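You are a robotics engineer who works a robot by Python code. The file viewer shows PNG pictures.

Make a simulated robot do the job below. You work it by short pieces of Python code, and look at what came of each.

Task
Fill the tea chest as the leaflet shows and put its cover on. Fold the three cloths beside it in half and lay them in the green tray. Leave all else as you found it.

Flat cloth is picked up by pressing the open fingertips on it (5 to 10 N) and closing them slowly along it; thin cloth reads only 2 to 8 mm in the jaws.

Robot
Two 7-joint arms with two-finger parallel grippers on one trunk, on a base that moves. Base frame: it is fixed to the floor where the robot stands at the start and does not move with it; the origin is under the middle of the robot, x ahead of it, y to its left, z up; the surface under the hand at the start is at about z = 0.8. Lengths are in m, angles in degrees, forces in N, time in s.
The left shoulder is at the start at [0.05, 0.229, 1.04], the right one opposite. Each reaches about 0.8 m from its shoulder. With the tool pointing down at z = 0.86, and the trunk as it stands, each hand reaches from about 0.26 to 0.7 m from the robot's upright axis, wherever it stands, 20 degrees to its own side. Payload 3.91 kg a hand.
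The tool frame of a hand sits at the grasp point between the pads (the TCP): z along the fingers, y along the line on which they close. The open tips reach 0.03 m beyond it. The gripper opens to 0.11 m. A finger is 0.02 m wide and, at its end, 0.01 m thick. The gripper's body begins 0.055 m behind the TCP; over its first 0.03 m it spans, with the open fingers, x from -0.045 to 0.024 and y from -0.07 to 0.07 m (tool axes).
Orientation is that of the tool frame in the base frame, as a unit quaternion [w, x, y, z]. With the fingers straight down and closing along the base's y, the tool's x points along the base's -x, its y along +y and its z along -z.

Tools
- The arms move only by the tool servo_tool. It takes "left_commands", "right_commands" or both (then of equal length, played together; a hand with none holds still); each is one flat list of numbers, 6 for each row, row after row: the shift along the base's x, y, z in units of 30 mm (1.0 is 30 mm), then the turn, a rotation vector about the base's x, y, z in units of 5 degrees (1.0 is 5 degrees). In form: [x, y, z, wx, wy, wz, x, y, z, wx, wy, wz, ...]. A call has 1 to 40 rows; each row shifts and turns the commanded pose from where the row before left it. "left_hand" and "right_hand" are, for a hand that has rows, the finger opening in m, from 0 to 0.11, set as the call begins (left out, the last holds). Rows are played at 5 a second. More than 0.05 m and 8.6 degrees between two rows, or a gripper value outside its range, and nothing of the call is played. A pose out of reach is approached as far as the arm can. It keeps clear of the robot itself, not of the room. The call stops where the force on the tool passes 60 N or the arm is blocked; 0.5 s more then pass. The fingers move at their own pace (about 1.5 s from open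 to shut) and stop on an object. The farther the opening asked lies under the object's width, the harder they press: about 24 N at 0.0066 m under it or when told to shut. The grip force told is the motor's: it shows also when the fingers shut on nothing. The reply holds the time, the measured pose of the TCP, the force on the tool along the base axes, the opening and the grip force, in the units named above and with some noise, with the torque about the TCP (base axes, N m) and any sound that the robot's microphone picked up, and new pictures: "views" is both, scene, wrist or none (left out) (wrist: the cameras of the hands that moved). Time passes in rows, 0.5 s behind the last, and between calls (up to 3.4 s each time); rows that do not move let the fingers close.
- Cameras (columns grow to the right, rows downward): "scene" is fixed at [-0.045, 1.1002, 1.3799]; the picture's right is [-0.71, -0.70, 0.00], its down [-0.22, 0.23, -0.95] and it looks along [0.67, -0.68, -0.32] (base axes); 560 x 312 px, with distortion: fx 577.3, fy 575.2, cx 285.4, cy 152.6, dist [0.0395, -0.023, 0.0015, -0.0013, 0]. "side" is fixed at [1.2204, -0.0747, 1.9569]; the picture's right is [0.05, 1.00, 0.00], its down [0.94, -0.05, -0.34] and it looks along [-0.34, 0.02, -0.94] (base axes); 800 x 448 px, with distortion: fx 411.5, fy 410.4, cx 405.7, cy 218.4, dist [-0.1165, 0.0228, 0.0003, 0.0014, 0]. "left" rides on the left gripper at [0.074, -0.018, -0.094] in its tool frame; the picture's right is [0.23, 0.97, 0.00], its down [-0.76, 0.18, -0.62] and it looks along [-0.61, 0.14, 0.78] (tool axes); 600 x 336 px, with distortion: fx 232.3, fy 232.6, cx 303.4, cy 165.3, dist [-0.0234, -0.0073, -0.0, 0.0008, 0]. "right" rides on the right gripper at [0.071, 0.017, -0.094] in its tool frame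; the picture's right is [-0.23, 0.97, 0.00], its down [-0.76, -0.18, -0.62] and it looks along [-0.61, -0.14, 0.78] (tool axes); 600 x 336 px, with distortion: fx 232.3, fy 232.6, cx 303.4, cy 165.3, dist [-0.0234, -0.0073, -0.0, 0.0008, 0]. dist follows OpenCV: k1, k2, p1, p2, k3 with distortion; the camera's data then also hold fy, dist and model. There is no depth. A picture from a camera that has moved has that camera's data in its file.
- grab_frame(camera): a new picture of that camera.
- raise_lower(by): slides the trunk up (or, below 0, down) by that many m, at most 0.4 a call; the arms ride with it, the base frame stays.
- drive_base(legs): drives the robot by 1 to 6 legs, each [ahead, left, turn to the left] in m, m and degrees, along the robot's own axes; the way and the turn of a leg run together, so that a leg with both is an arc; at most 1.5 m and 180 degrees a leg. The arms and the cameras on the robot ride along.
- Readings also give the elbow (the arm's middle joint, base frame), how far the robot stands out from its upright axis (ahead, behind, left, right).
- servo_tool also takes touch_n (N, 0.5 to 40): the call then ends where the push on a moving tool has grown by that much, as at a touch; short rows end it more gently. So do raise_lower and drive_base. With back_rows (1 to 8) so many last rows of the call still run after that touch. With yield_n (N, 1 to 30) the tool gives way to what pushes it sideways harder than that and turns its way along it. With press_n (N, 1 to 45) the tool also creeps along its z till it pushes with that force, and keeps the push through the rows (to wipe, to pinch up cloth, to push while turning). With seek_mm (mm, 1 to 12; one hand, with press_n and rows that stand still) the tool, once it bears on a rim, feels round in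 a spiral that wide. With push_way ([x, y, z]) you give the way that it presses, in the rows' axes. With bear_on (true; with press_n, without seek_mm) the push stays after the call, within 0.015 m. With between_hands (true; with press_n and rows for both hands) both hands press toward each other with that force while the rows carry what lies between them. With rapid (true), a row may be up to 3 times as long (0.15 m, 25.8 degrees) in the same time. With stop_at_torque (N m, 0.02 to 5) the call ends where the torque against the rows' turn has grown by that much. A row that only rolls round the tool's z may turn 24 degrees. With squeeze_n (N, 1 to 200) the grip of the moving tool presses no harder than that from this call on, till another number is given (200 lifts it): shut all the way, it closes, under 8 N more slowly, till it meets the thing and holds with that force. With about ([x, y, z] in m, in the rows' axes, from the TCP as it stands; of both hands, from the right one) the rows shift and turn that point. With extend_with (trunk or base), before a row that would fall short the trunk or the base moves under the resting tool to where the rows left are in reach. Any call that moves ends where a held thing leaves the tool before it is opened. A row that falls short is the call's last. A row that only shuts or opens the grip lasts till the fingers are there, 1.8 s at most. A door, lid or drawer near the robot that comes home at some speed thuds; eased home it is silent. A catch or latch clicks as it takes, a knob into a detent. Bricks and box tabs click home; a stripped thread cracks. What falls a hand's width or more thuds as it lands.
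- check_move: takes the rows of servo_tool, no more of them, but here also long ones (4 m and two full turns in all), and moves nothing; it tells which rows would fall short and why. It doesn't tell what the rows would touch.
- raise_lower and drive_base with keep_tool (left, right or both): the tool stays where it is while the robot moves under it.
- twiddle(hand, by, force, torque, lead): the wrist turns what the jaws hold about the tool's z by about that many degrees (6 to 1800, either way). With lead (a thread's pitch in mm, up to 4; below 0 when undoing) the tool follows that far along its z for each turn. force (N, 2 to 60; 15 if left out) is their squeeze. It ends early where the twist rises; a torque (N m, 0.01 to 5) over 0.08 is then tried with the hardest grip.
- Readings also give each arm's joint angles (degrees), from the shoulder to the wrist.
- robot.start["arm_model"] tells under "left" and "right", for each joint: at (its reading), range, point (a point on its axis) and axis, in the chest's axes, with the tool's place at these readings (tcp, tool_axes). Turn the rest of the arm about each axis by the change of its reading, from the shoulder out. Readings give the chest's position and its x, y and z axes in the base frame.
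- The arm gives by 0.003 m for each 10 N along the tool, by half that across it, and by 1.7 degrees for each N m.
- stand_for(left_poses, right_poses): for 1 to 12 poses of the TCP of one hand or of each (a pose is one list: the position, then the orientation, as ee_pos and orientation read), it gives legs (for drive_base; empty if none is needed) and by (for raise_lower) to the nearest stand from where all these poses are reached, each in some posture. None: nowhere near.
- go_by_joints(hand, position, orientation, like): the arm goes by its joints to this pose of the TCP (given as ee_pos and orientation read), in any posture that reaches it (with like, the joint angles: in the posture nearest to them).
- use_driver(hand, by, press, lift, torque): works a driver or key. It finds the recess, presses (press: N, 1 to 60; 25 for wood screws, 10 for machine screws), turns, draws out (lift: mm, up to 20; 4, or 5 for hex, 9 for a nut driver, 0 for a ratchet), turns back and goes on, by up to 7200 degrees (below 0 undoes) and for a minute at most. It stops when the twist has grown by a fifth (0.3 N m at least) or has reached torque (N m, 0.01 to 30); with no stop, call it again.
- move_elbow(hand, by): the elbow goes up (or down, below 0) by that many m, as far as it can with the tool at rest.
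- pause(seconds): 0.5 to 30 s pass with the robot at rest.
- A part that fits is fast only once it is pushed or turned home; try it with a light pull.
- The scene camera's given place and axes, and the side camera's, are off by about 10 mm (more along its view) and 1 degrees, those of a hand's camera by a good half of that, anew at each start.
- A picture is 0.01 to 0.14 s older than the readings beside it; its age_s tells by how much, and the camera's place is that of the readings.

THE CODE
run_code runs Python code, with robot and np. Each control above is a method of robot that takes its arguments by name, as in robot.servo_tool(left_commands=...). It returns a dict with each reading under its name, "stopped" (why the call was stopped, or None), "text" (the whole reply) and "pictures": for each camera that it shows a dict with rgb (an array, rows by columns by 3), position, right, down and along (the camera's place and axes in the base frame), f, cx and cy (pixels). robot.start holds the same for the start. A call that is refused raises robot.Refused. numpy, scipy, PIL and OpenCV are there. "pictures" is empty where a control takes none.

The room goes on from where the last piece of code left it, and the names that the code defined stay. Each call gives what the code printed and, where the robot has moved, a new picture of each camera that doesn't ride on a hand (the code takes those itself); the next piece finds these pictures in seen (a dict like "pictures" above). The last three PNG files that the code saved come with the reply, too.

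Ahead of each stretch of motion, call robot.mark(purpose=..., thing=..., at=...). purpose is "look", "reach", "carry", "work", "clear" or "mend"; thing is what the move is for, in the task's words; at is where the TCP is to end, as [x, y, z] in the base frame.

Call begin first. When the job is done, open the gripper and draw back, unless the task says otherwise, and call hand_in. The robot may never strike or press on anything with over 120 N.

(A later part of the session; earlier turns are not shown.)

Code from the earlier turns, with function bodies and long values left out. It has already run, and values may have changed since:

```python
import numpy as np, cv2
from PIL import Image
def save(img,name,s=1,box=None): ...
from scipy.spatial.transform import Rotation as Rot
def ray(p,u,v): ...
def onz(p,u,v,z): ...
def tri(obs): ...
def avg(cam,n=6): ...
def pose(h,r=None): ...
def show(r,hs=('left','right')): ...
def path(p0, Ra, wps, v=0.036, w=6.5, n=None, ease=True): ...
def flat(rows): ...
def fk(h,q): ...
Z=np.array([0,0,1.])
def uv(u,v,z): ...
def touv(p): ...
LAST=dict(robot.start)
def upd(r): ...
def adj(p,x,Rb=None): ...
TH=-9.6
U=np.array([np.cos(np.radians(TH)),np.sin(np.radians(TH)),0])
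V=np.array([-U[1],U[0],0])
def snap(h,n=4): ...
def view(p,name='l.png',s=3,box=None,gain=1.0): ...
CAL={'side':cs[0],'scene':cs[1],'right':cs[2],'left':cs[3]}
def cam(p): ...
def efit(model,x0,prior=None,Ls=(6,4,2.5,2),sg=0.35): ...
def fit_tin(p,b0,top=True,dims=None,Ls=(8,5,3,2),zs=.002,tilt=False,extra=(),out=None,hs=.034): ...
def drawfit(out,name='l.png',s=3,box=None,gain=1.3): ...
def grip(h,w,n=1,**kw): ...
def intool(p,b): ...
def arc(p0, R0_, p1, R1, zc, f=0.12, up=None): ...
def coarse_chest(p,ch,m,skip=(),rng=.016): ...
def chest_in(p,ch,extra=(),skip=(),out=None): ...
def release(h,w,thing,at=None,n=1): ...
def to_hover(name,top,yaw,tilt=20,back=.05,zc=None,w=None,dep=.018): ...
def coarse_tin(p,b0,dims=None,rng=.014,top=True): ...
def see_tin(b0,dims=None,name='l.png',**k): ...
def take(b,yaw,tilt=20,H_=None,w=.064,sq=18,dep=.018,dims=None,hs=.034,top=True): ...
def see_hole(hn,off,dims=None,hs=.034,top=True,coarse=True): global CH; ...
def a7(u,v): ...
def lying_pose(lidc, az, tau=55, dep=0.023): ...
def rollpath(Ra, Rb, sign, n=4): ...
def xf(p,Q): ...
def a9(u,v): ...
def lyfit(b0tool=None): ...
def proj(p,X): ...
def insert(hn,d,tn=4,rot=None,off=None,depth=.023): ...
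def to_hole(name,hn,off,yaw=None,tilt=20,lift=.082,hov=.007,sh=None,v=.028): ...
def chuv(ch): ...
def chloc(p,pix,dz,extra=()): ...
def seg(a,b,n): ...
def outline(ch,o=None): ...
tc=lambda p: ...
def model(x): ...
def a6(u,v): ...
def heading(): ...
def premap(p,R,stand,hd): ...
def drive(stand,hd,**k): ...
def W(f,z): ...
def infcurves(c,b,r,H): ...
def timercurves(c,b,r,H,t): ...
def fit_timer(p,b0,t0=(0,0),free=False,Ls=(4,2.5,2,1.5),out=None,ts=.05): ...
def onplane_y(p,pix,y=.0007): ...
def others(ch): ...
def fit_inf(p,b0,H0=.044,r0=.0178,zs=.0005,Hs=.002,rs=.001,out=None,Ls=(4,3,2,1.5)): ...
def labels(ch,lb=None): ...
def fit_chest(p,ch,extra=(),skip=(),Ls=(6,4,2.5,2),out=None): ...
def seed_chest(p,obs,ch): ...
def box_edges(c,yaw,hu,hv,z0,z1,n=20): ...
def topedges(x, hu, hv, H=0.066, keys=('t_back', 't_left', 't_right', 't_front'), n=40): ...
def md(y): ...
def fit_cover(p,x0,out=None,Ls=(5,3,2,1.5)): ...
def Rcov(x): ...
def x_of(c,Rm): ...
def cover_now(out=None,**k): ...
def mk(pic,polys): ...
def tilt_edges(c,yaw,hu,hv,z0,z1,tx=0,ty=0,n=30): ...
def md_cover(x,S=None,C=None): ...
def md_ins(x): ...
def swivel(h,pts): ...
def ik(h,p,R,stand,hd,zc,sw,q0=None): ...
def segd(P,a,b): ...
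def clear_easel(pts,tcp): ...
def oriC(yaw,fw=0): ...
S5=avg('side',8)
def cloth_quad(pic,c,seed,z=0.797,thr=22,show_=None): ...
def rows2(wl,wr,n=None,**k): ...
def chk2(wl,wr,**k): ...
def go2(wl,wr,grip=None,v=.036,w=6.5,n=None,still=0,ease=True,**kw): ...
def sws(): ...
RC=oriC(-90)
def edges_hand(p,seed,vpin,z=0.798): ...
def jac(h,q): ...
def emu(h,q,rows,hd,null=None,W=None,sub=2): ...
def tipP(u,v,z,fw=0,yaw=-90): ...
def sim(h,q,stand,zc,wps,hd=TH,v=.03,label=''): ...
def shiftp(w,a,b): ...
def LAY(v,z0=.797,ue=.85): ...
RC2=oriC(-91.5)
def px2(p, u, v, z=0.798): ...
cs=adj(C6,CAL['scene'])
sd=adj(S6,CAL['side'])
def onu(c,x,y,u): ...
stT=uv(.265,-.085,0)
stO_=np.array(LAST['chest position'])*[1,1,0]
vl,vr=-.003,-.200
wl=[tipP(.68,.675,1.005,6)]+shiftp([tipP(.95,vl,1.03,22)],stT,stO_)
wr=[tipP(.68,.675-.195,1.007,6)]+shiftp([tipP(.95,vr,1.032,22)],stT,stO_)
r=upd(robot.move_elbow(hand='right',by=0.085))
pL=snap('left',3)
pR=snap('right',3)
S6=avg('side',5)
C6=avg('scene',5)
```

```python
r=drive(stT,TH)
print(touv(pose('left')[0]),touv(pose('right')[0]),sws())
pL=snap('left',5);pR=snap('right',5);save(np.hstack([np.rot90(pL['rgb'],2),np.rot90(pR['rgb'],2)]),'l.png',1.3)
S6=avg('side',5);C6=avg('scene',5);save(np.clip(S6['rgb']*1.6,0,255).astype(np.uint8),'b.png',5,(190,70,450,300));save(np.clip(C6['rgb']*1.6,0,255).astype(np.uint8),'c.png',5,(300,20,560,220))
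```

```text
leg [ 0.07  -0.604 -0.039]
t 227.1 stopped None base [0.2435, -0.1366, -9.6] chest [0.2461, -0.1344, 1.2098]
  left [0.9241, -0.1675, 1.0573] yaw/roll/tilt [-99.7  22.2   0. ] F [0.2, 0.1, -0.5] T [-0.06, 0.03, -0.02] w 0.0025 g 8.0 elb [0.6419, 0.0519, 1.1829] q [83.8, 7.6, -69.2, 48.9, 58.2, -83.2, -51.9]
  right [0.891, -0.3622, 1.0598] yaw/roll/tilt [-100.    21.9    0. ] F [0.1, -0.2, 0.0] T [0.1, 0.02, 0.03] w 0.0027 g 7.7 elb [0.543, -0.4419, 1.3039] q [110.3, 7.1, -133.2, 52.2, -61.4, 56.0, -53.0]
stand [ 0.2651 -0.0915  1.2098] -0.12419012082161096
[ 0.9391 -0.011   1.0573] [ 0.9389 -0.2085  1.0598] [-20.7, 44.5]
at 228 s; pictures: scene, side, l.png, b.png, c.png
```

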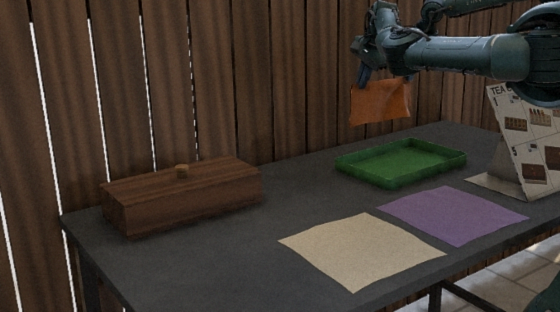

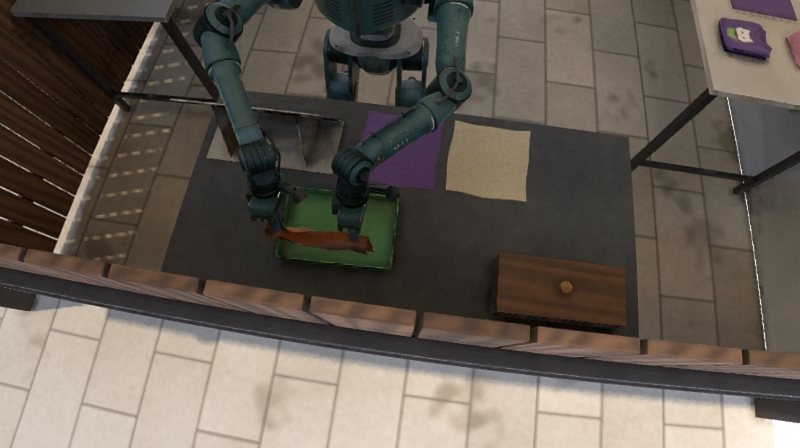

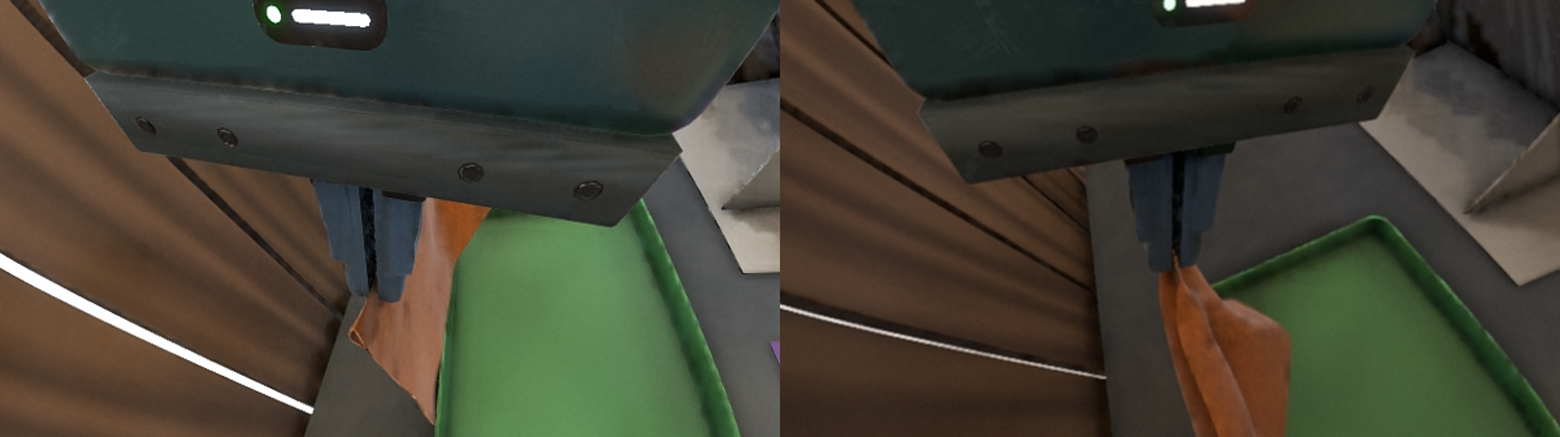

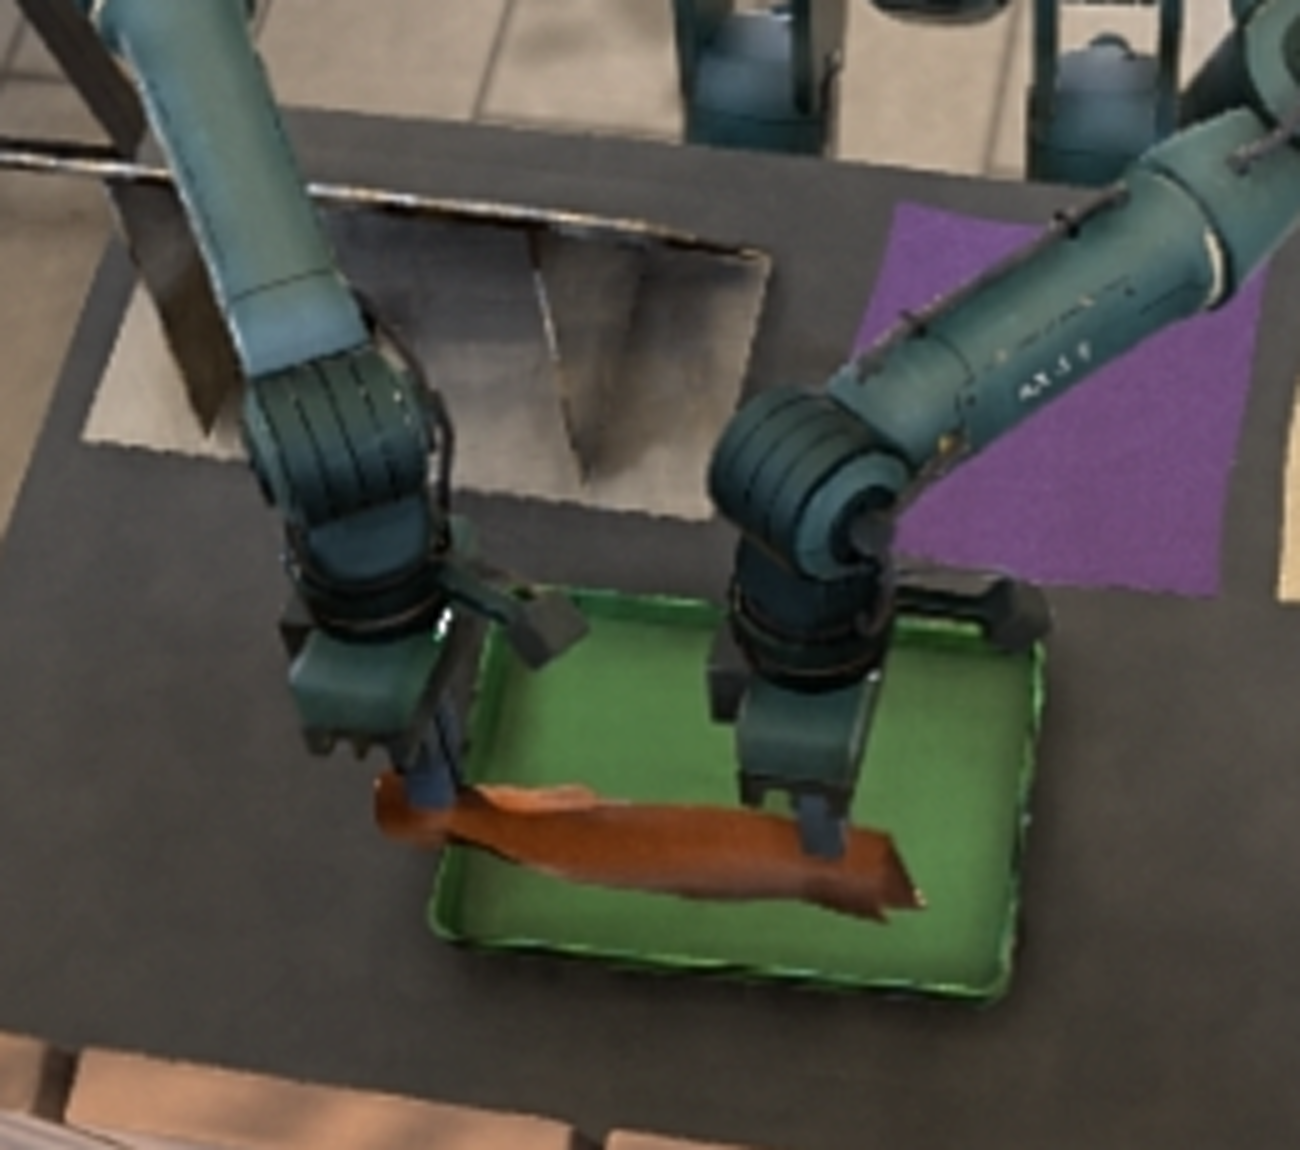

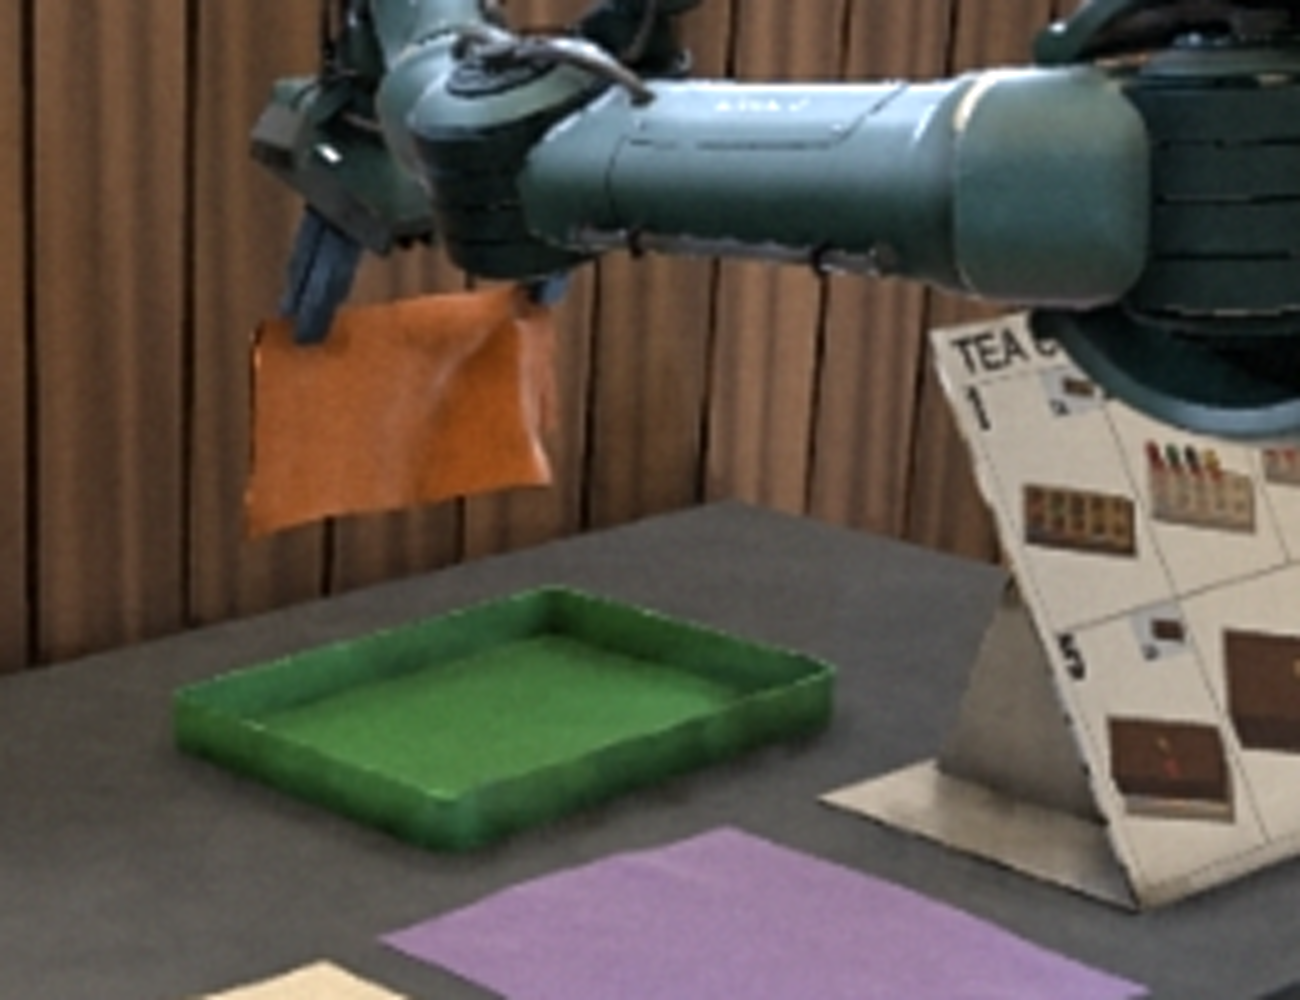

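```python
cs=adj(C6,CAL['scene']);sd=adj(S6,CAL['side'])
def sp(x,y): return (sd,190+(x+.5)/5-.5,70+(y+.5)/5-.5)
def cp(x,y): return (cs,300+(x+.5)/5-.5,20+(y+.5)/5-.5)
def hp(p,x,y,s=1.3,off=0):
    H,W=p['rgb'].shape[:2];return (cam(p),W-1-((x-off+.5)/s-.5),H-1-((y+.5)/s-.5))
X,e=tri([sp(925,905),cp(249,538),hp(pL,433,423)]);print('cloth bl',touv(X),e)
X,e=tri([sp(888,917),cp(249,538)]);print('cloth bl2',touv(X),e)
X,e=tri([sp(892,836),cp(260,324),hp(pL,352,335)]);print('cloth tl',touv(X),e)
print('br',onu(*cp(551,484),.95))
for nm,a in dict(back1=hp(pL,440,420),back2=hp(pL,452,290),front1=hp(pL,733,425),front2=hp(pL,645,205),rr=hp(pR,1260,270,off=780),rc=hp(pR,1378,216,off=780),rf=hp(pR,1500,350,off=780)).items(): print(nm,touv(onz(*a,.83)))
def md_tray(x):
    E=tilt_edges(x[:3],x[3],x[4],x[5],x[2]-.03,x[2],n=30)
    return [(S5,adj(S5,CAL['side']),E[k][2:-2],None) for k in('t_front','t_left','t_right','t_back')]+[(C6,cs,E[k][2:-2],None) for k in('t_back','t_right')]
x0=np.r_[uv(.87,-.105,.83),np.radians(TH+1),.113,.168]
xt,F,s_=efit(md_tray,x0,None,Ls=(2.5,2,1.5));print('tray',touv(xt[:3]),np.degrees(xt[3])-TH,xt[4:])
X,e=tri([cp(930,331),sp(535,231)]);print('easel tl',touv(X),e)
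print('easel on v',[touv(onz(*cp(930,331),z)) for z in (1.05,1.063,1.08)])
st=np.array(LAST['chest position'])*[1,1,0]
def LAY(v,z0=.80,ue=.848,L=.112): return [tipP(ue+.10,v,z0+L+.03,22),tipP(ue+.097,v,z0+L-.005,21),tipP(ue+.068,v,z0+.07,16),tipP(ue+.03,v,z0+.032,8),tipP(ue,v,z0+.010,2)]
for h,v_ in(('right',-.2025),('left',-.005)):
    q=sim(h,LAST[h+'_joint angles'],st,1.21,LAY(v_),label='lay',v=.015)
    q=sim(h,q,st,1.21,[tipP(.815,v_,.818,-4),tipP(.80,v_,.90,0),tipP(.80,v_,1.0,0)],label='away',v=.015)
```

```text
cloth bl [0.9491 0.0231 0.9176] [array([ 1.1, -0.4]), array([-0.7,  0.3]), array([-0.1,  5.9])]
cloth bl2 [0.9609 0.0049 0.9134] [array([1. , 1.1]), array([ 1.3, -0.3])]
cloth tl [0.9506 0.0153 1.0386] [array([ 0.9, -0.1]), array([-0.4,  0.4]), array([-0.6,  6.5])]
br [ 0.95   -0.2257  0.9073]
back1 [0.9677 0.013  0.83  ]
back2 [ 0.9686 -0.1179  0.83  ]
front1 [ 0.758  -0.0112  0.83  ]
front2 [ 0.761  -0.2245  0.83  ]
rr [ 0.9034 -0.2675  0.83  ]
rc [ 0.7655 -0.2737  0.83  ]
rf [ 0.7581 -0.1258  0.83  ]
tray [ 0.8706 -0.1032  0.8275] 1.3045046614930715 [0.108 0.164]
easel tl [ 0.6709 -0.2097  1.0566] [array([ 4.3, -2.6]), array([2.6, 4.1])]
easel on v [array([ 0.6766, -0.2008,  1.05  ]), array([ 0.6402, -0.1493,  1.063 ]), array([ 0.5927, -0.082 ,  1.08  ])]
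  lay right sw [45. 45. 46. 46. 45. 44. 43. 43.] clear 0.092 dmax 0.574 margin 10 j 3
  away right sw [43. 42. 44. 44. 43. 42. 42.] clear 0.092 dmax 0.565 margin 11 j 3
  lay left sw [-21. -21. -20. -21. -21. -22. -22. -22.] clear 0.243 dmax 0.579 margin 30 j 2
  away left sw [-22. -23. -23. -23. -23. -24. -24.] clear 0.223 dmax 0.571 margin 9 j 6
at 228 s; pictures: none, as the robot has not moved
```

```python
def LAY(v,z0=.801,ut=.942,L=.114,du=0): 
    ut=ut+du
    return [tipP(ut,v,z0+L+.03,21),tipP(ut-.008,v,z0+L,19),tipP(ut-.037,v,z0+L-.037,14),tipP(ut-.077,v,z0+.039,7),tipP(ut-.112,v,z0+.013,2)]
wl=LAY(-.006,du=-.002);wr=LAY(-.2035,z0=.803,du=.002)
sim('right',LAST['right_joint angles'],st,1.21,wr,label='lay',v=.015)
chk2(wl,wr,v=.015)
robot.mark(purpose='carry',thing='orange cloth',at=wl[-1][0].tolist())
r=go2(wl,wr,v=.015)
print(touv(pose('left')[0]),touv(pose('right')[0]))
def look(box=(240,150,440,290)):
    global pL,pR,S6,C6
    pL=snap('left',4);pR=snap('right',4);save(np.hstack([np.rot90(pL['rgb'],2),np.rot90(pR['rgb'],2)]),'l.png',1.3)
    S6=avg('side',5);C6=avg('scene',5);save(np.clip(S6['rgb']*1.6,0,255).astype(np.uint8),'b.png',6,box);save(np.clip(C6['rgb']*1.6,0,255).astype(np.uint8),'c.png',5,(310,30,560,210))
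look()
```

```text
lay right sw [45. 45. 46. 45. 45. 44. 44. 44.] clear 0.098 dmax 0.569 margin 10 j 3
19 every row is in reach
t 232.3 stopped None base [0.2435, -0.1367, -9.6] chest [0.2458, -0.1346, 1.209]
  left [0.8139, -0.1447, 0.8438] yaw/roll/tilt [-99.8   2.1  -0. ] F [0.2, -0.2, 0.0] T [-0.02, 0.04, 0.01] w 0.0025 g 7.8 elb [0.6131, 0.083, 1.0741] q [62.7, 12.3, -73.4, 58.0, 60.7, -82.6, -46.7]
  right [0.7849, -0.3395, 0.8462] yaw/roll/tilt [-99.7   1.9  -0.2] F [0.2, -0.4, 0.7] T [0.08, -0.01, 0.03] w 0.0027 g 7.9 elb [0.551, -0.4638, 1.1871] q [88.1, 11.2, -125.9, 58.8, -72.3, 57.0, -46.6]
  > left joints allow a turn about the tool's z of: [130.0, -250.0]
  > right joints allow a turn about the tool's z of: [220.0, -120.0]
  swivel [-22.0, 31.9]
[ 0.8266 -0.0069  0.8438] [ 0.8305 -0.2038  0.8462]
at 232 s; pictures: scene, side, l.png, b.png, c.png
```

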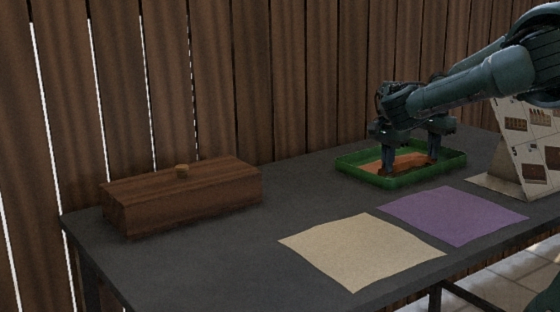

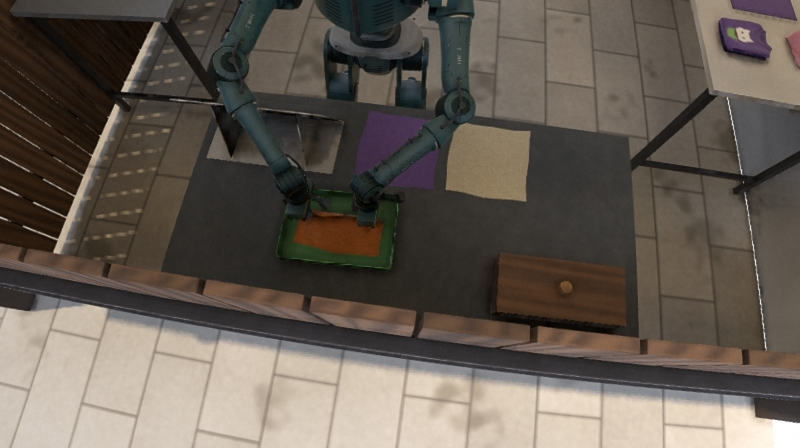

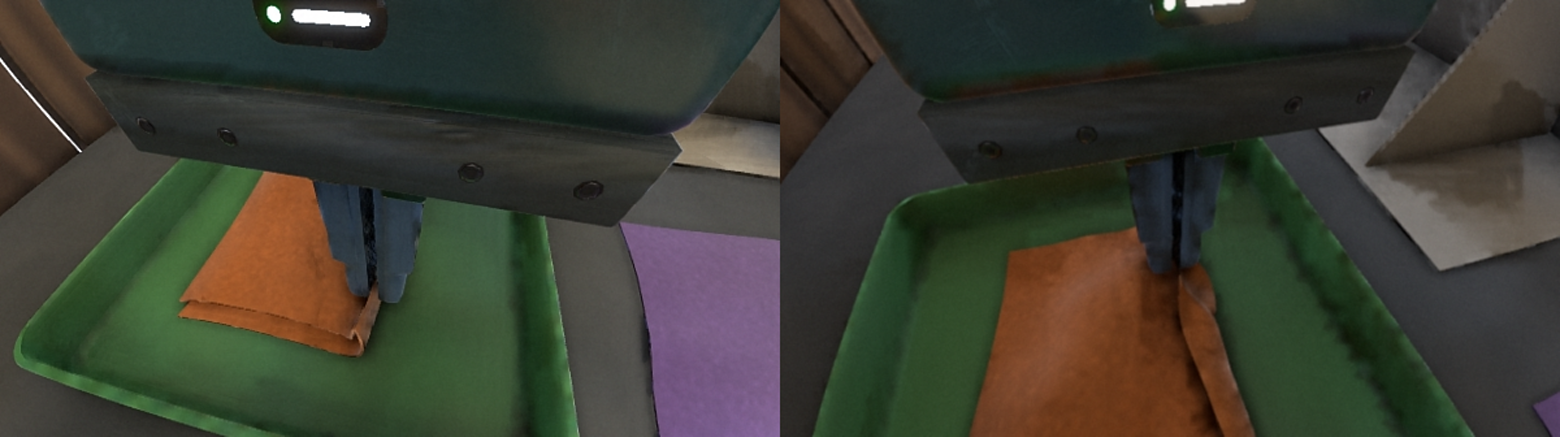

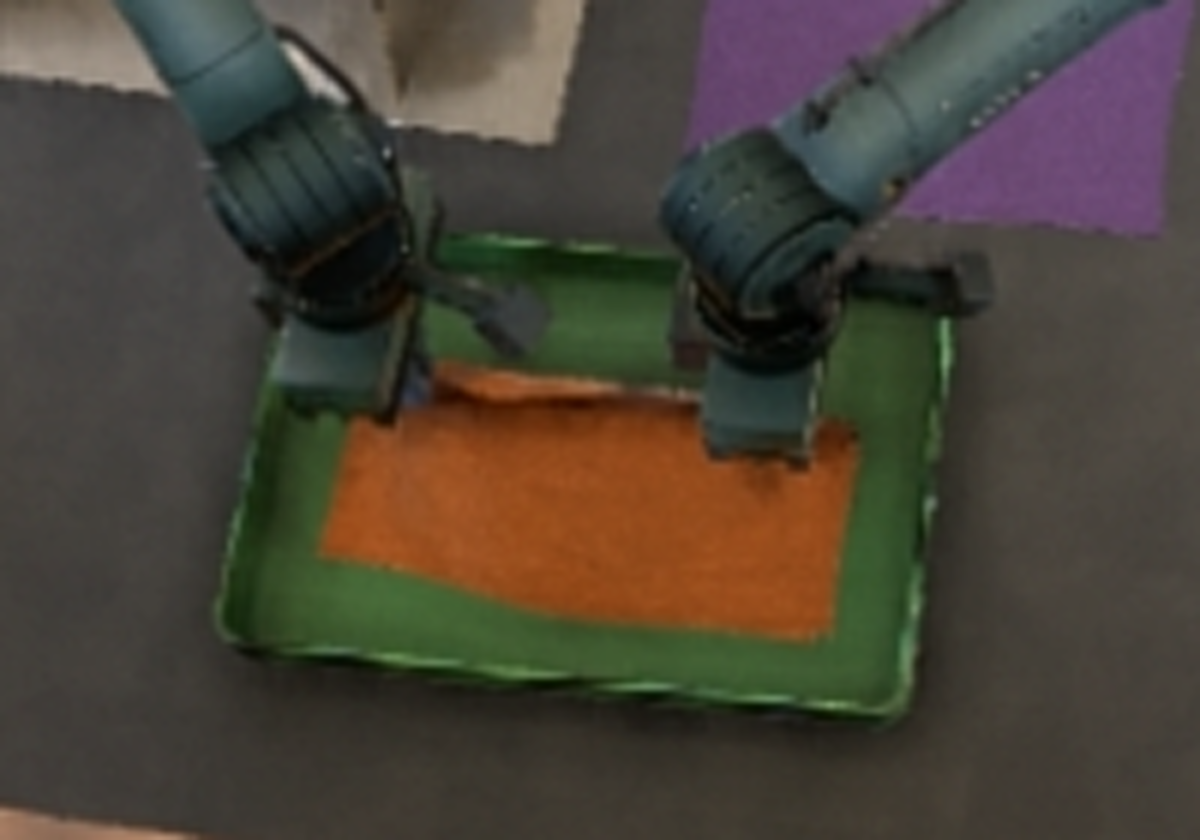

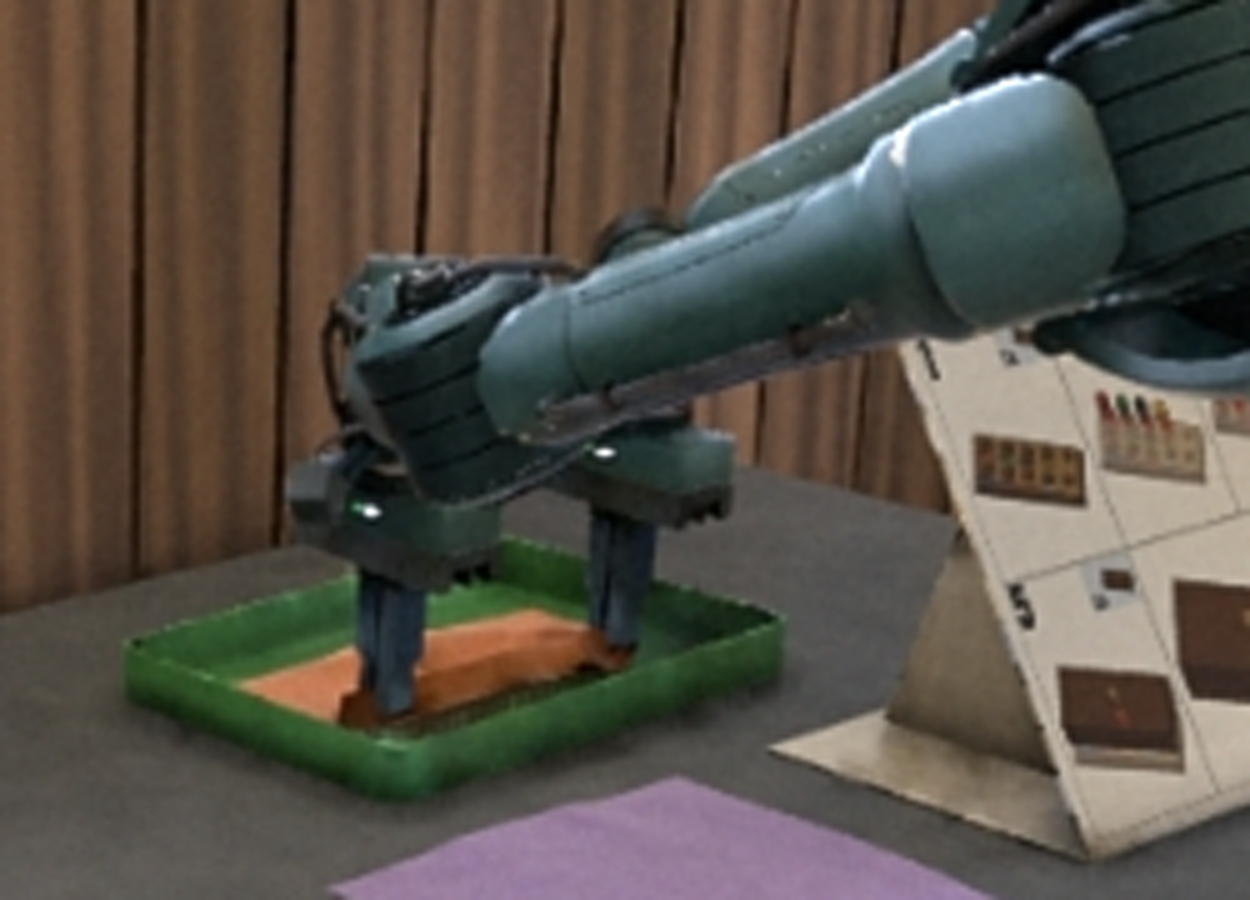

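```python
def AWAY(v,u0,z0): return [tipP(u0-.014,v,z0-.002,0),tipP(u0-.032,v,z0,-3),tipP(u0-.036,v+.004,z0+.05,-2),tipP(u0-.035,v+.05,z0+.13,0),tipP(u0-.035,v+.10,z0+.16,0)]
wl=AWAY(-.007,.828,.814);wr=AWAY(-.204,.8315,.816)
for k in (0,):
    sim('right',LAST['right_joint angles'],st,1.21,wr,label='away',v=.015)
print('now',clear_easel(Rot.from_euler('z',heading(),degrees=True).apply(fk('right',LAST['right_joint angles'])[2])+np.array(LAST['chest position']),pose('right')[0]))
robot.mark(purpose='clear',thing='orange cloth',at=wl[-1][0].tolist())
def cat_rows(h,parts):
    p,R=pose(h);o=[]
    for wps,k in parts:
        o.append(path(p,R,wps,**k));p,R=wps[-1]
    return np.vstack(o)
def play2(a,b,**kw):
    r=upd(robot.servo_tool(left_commands=flat(a),right_commands=flat(b),**kw));show(r);print('  swivel',sws());return r
def away_rows(h,w): return cat_rows(h,[(w[:2],dict(n=5,ease=False)),(w[2:],dict(n=9))])
a,b=away_rows('left',wl),away_rows('right',wr)
print(robot.check_move(left_commands=flat(a),right_commands=flat(b))['text'])
r=play2(a,b,left_hand=.016,right_hand=.016)
look()
```

```text
away right sw [32. 32. 32. 31. 31. 31. 31.] clear 0.086 dmax 0.549 margin 21 j 3
now 0.08640512501482608
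every row is in reach
t 235.6 stopped None base [0.2435, -0.1367, -9.6] chest [0.2457, -0.1348, 1.2101]
  left [0.7974, -0.0408, 1.0042] yaw/roll/tilt [-99.2  -0.   -0.2] F [0.0, 0.0, -0.3] T [-0.01, 0.01, 0.01] w 0.0156 g 0.1 elb [0.6152, 0.1899, 1.133] q [71.6, 32.9, -64.5, 84.0, 72.6, -103.1, -43.9]
  right [0.7677, -0.2357, 1.0054] yaw/roll/tilt [-99.7  -0.   -0.2] F [0.2, -0.3, -0.1] T [0.07, 0.04, 0.01] w 0.0158 g 0.0 elb [0.553, -0.4281, 1.2809] q [104.9, 4.8, -118.3, 67.8, -64.8, 71.9, -34.9]
  > left joints allow a turn about the tool's z of: [130.0, -220.0]
  > right joints allow a turn about the tool's z of: [220.0, -140.0]
  swivel [-21.5, 30.5]
at 236 s; pictures: scene, side, l.png, b.png, c.png
```

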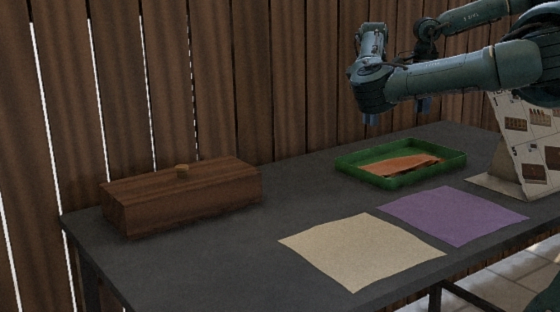

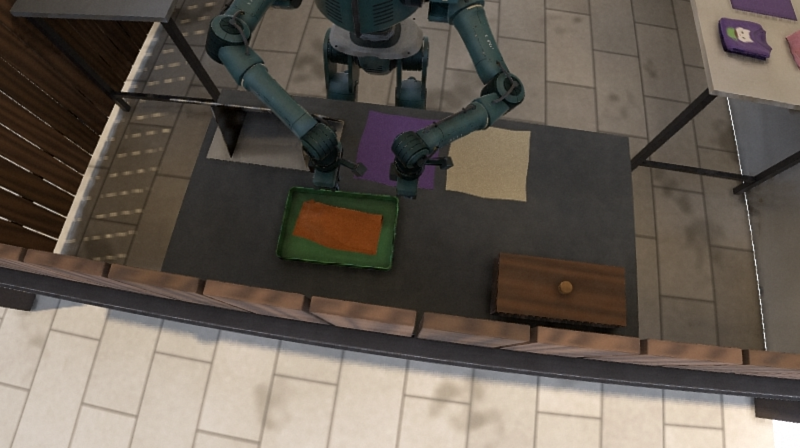

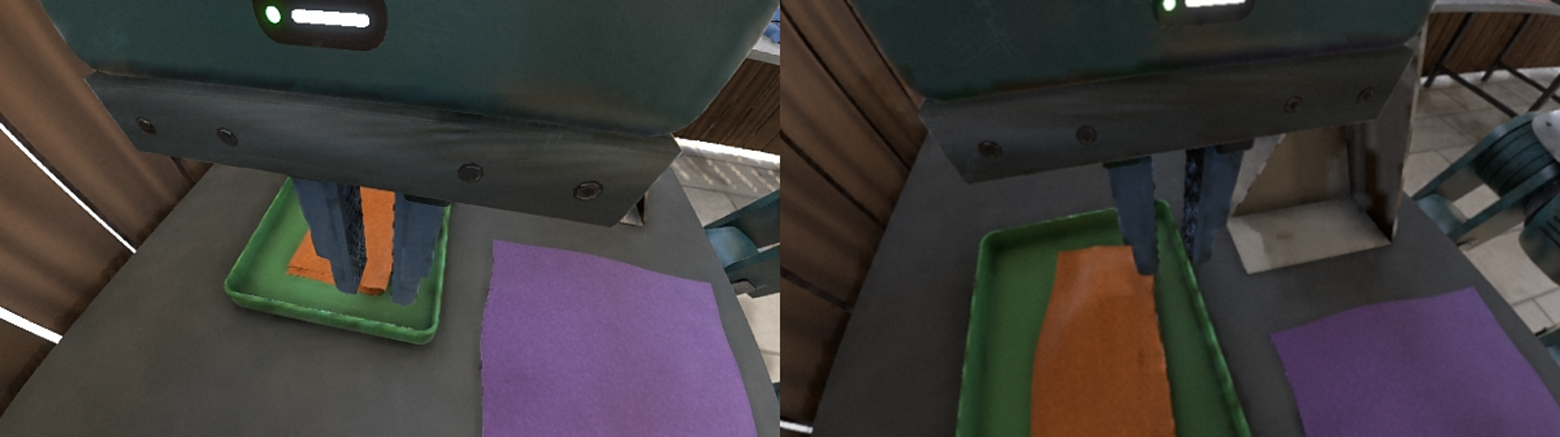

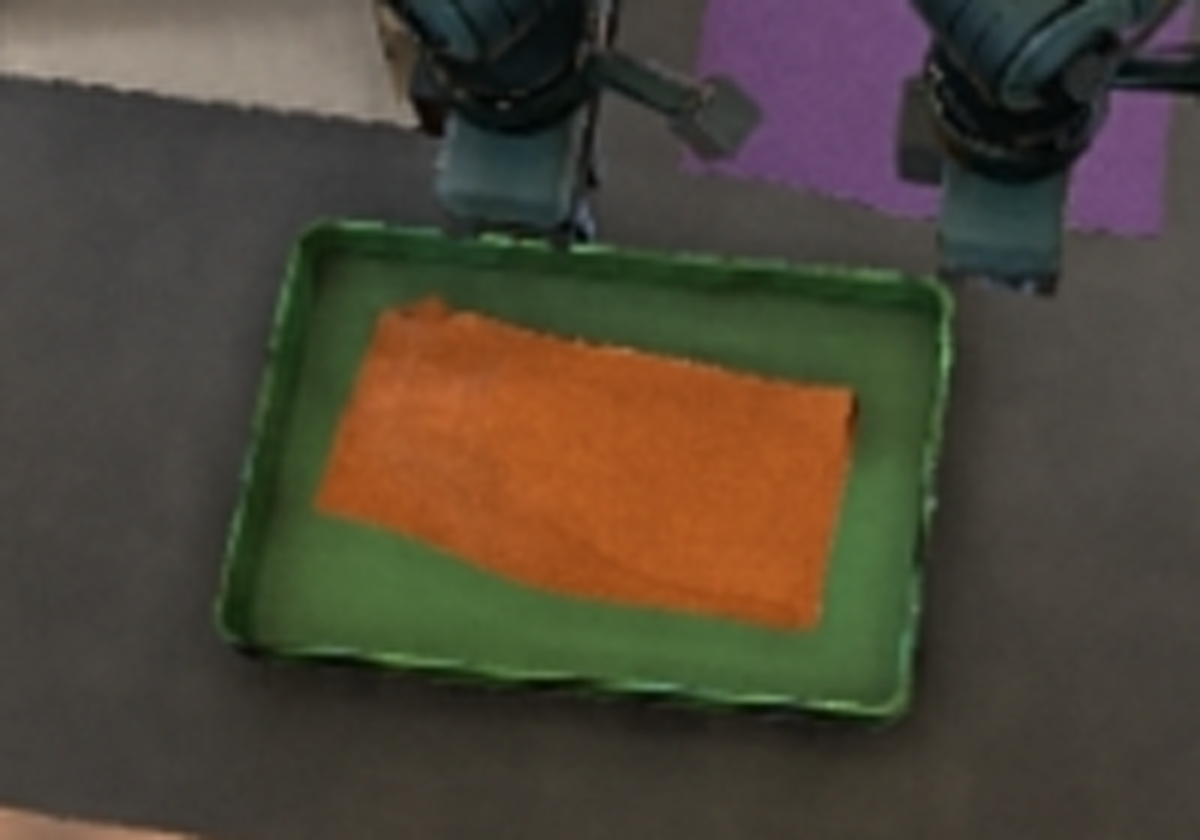

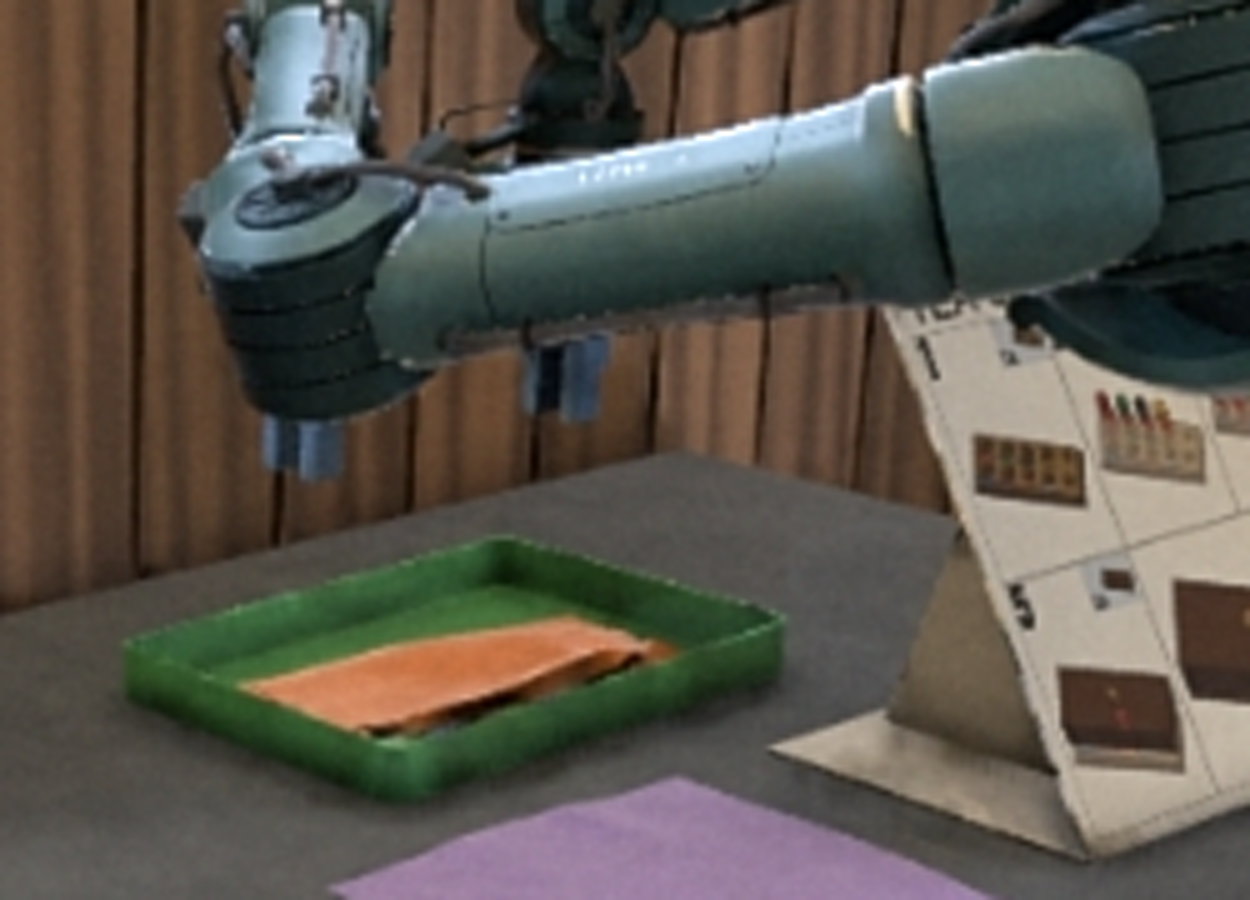

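```python
def topview(pic,c,z=.805,box=(.74,1.0,-.29,.08),res=.0005,gain=1.6):
    us=np.arange(box[1],box[0],-res);vs=np.arange(box[3],box[2],-res)
    G=us[:,None,None]*U+vs[None,:,None]*V+z*Z;px=proj(c,G.reshape(-1,3)).reshape(len(us),len(vs),2).astype(np.float32)
    T=np.clip(cv2.remap(pic['rgb'].astype(np.float32),px[...,0],px[...,1],cv2.INTER_CUBIC)*gain,0,255).astype(np.uint8)
    for u_ in np.arange(.75,1.0,.05): i=int((box[1]-u_)/res);T[i,:12]=255;cv2.putText(T,'%.2f'%u_,(14,i+4),0,.4,(255,255,255))
    for v_ in np.arange(-.25,.08,.05): j=int((box[3]-v_)/res);T[:12,j]=255;cv2.putText(T,'%.2f'%v_,(j-15,24),0,.4,(255,255,255))
    return T
pR=snap('right',10);pL=snap('left',10);S6=avg('side',10)
save(np.hstack([topview(S6,adj(S6,CAL['side'])),topview(pR,cam(pR))]),'a.png',1)
view(pR,'r.png',6,(170,160,330,336),1.7);view(pL,'l.png',8,(200,130,330,240),1.5)
us,vs,m,T=cloth_quad(S6,adj(S6,CAL['side']),uv(.87,-.10,.805),z=.805,thr=25);print('area',m.sum()*1e-6)
for v_ in(-.215,-.19,-.15,-.1,-.05,0,.012):
    k=np.nonzero(m[:,np.argmin(abs(vs-v_))])[0];print(v_,round(us[k[0]],3),round(us[k[-1]],3),round(us[k[-1]]-us[k[0]],3))
```

```text
area 0.029981999999999998
-0.215 0.8 0.907 0.107
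-0.19 0.796 0.912 0.116
-0.15 0.802 0.922 0.12
-0.1 0.803 0.93 0.127
-0.05 0.809 0.931 0.122
0 0.81 0.932 0.122
0.012 0.815 0.928 0.113
at 236 s; pictures: a.png, r.png, l.png
```

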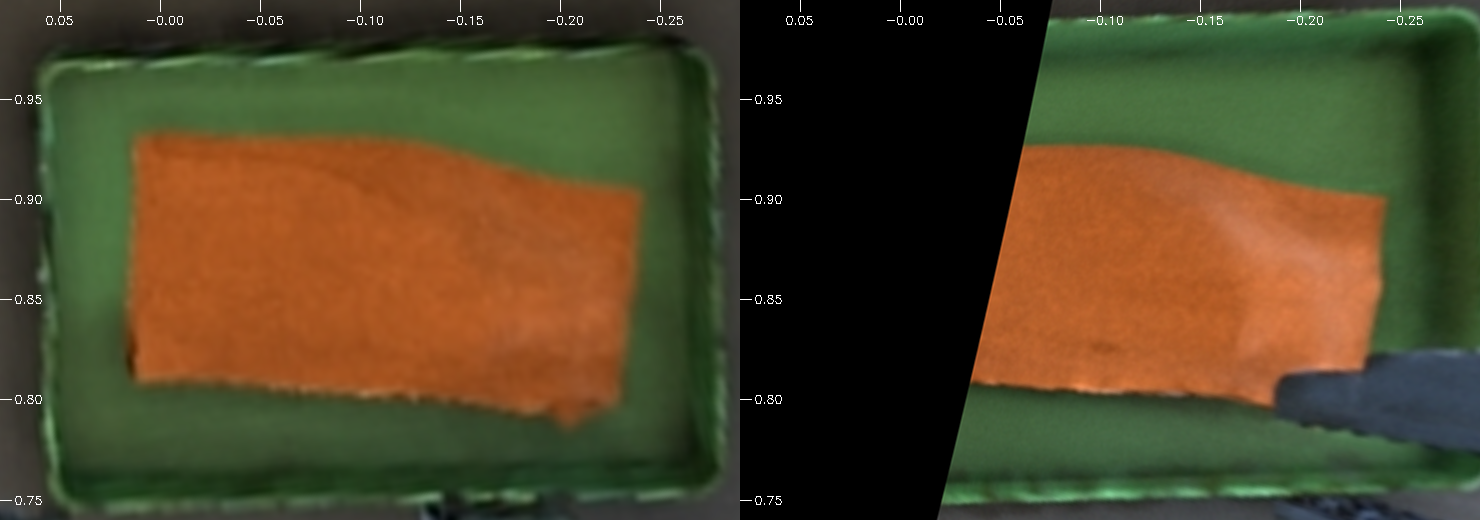

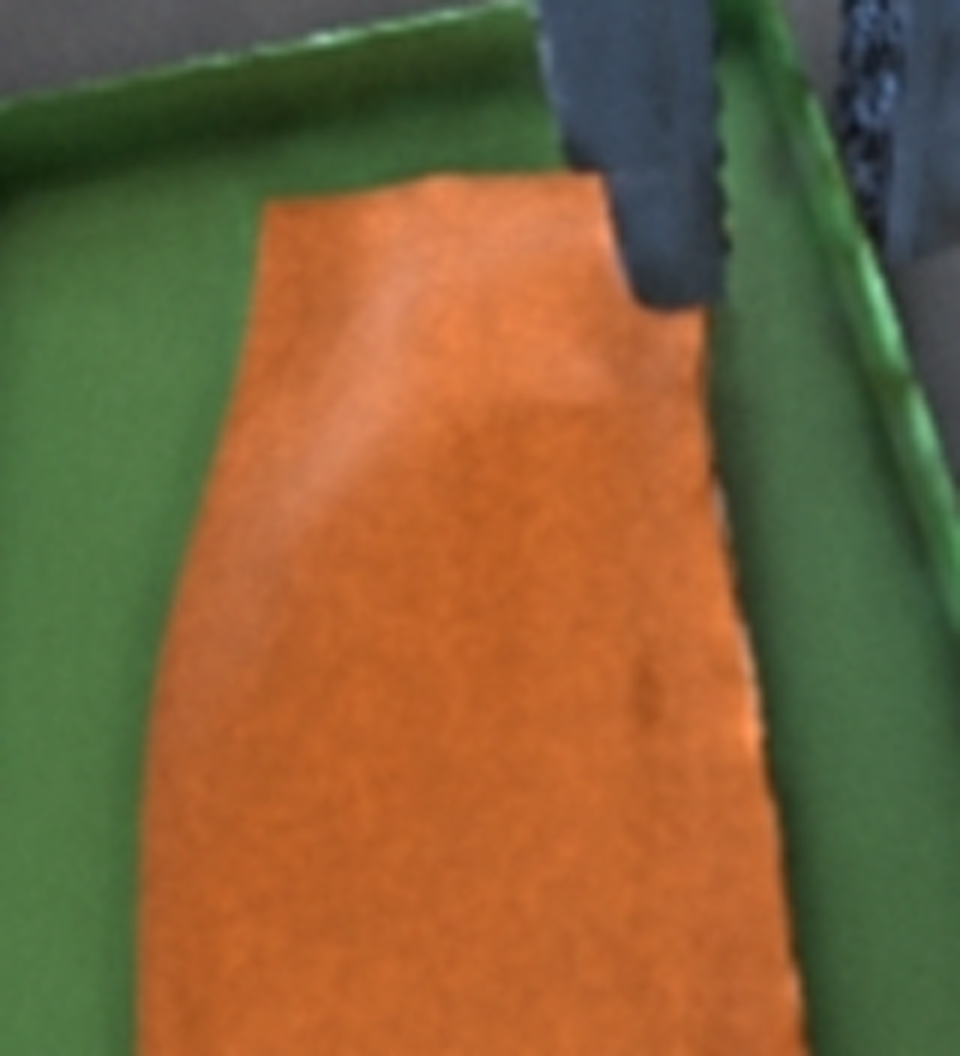

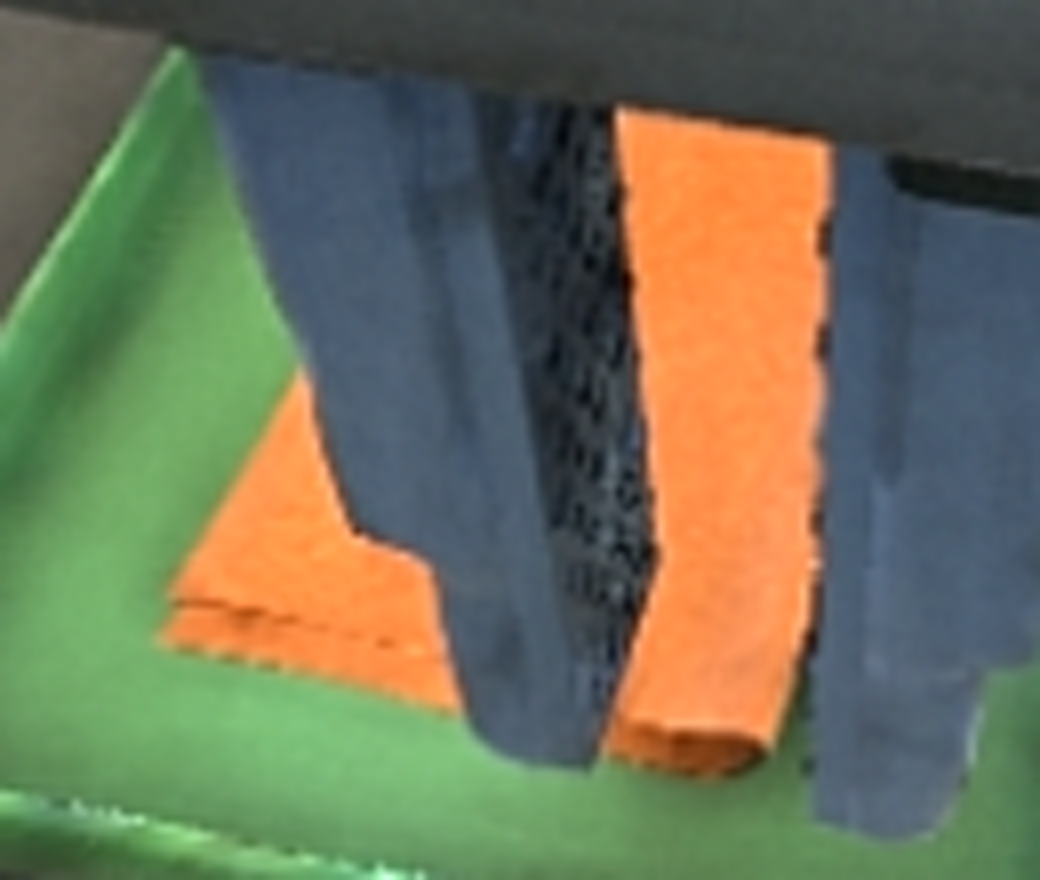

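```python
def avgf(cam_,n):
    ps=[robot.grab_frame(camera=cam_)['pictures'][cam_] for i in range(n)]
    p=dict(ps[-1]);p['rgb']=np.mean([q['rgb'].astype(np.float32)/q['rgb'].mean() for q in ps],0)*ps[0]['rgb'].mean();return p
Sf=avgf('side',24);Cf=avgf('scene',24);Rf=avgf('right',16);Rf['h']='right'
def enh(T,k=4):
    g=T.astype(float).mean(2);m=(T[...,0].astype(int)>T[...,1]+20);c=np.median(g[m]);return np.clip(128+(g-c)*k,0,255).astype(np.uint8)
def tv(pic,c,z=.805,box=(.78,.95,-.26,.03),res=.0004):
    us=np.arange(box[1],box[0],-res);vs=np.arange(box[3],box[2],-res)
    G=us[:,None,None]*U+vs[None,:,None]*V+z*Z;px=proj(c,G.reshape(-1,3)).reshape(len(us),len(vs),2).astype(np.float32)
    return cv2.remap(pic['rgb'].astype(np.float32),px[...,0],px[...,1],cv2.INTER_CUBIC)
Image.fromarray(np.hstack([enh(tv(Sf,adj(Sf,CAL['side'])),10),enh(tv(Rf,cam(Rf)),7)])).save('a.png')
save(np.clip(Cf['rgb']*1.9,0,255).astype(np.uint8),'c.png',12,(350,135,460,190))
```

```text
at 236 s; pictures: a.png, c.png
```

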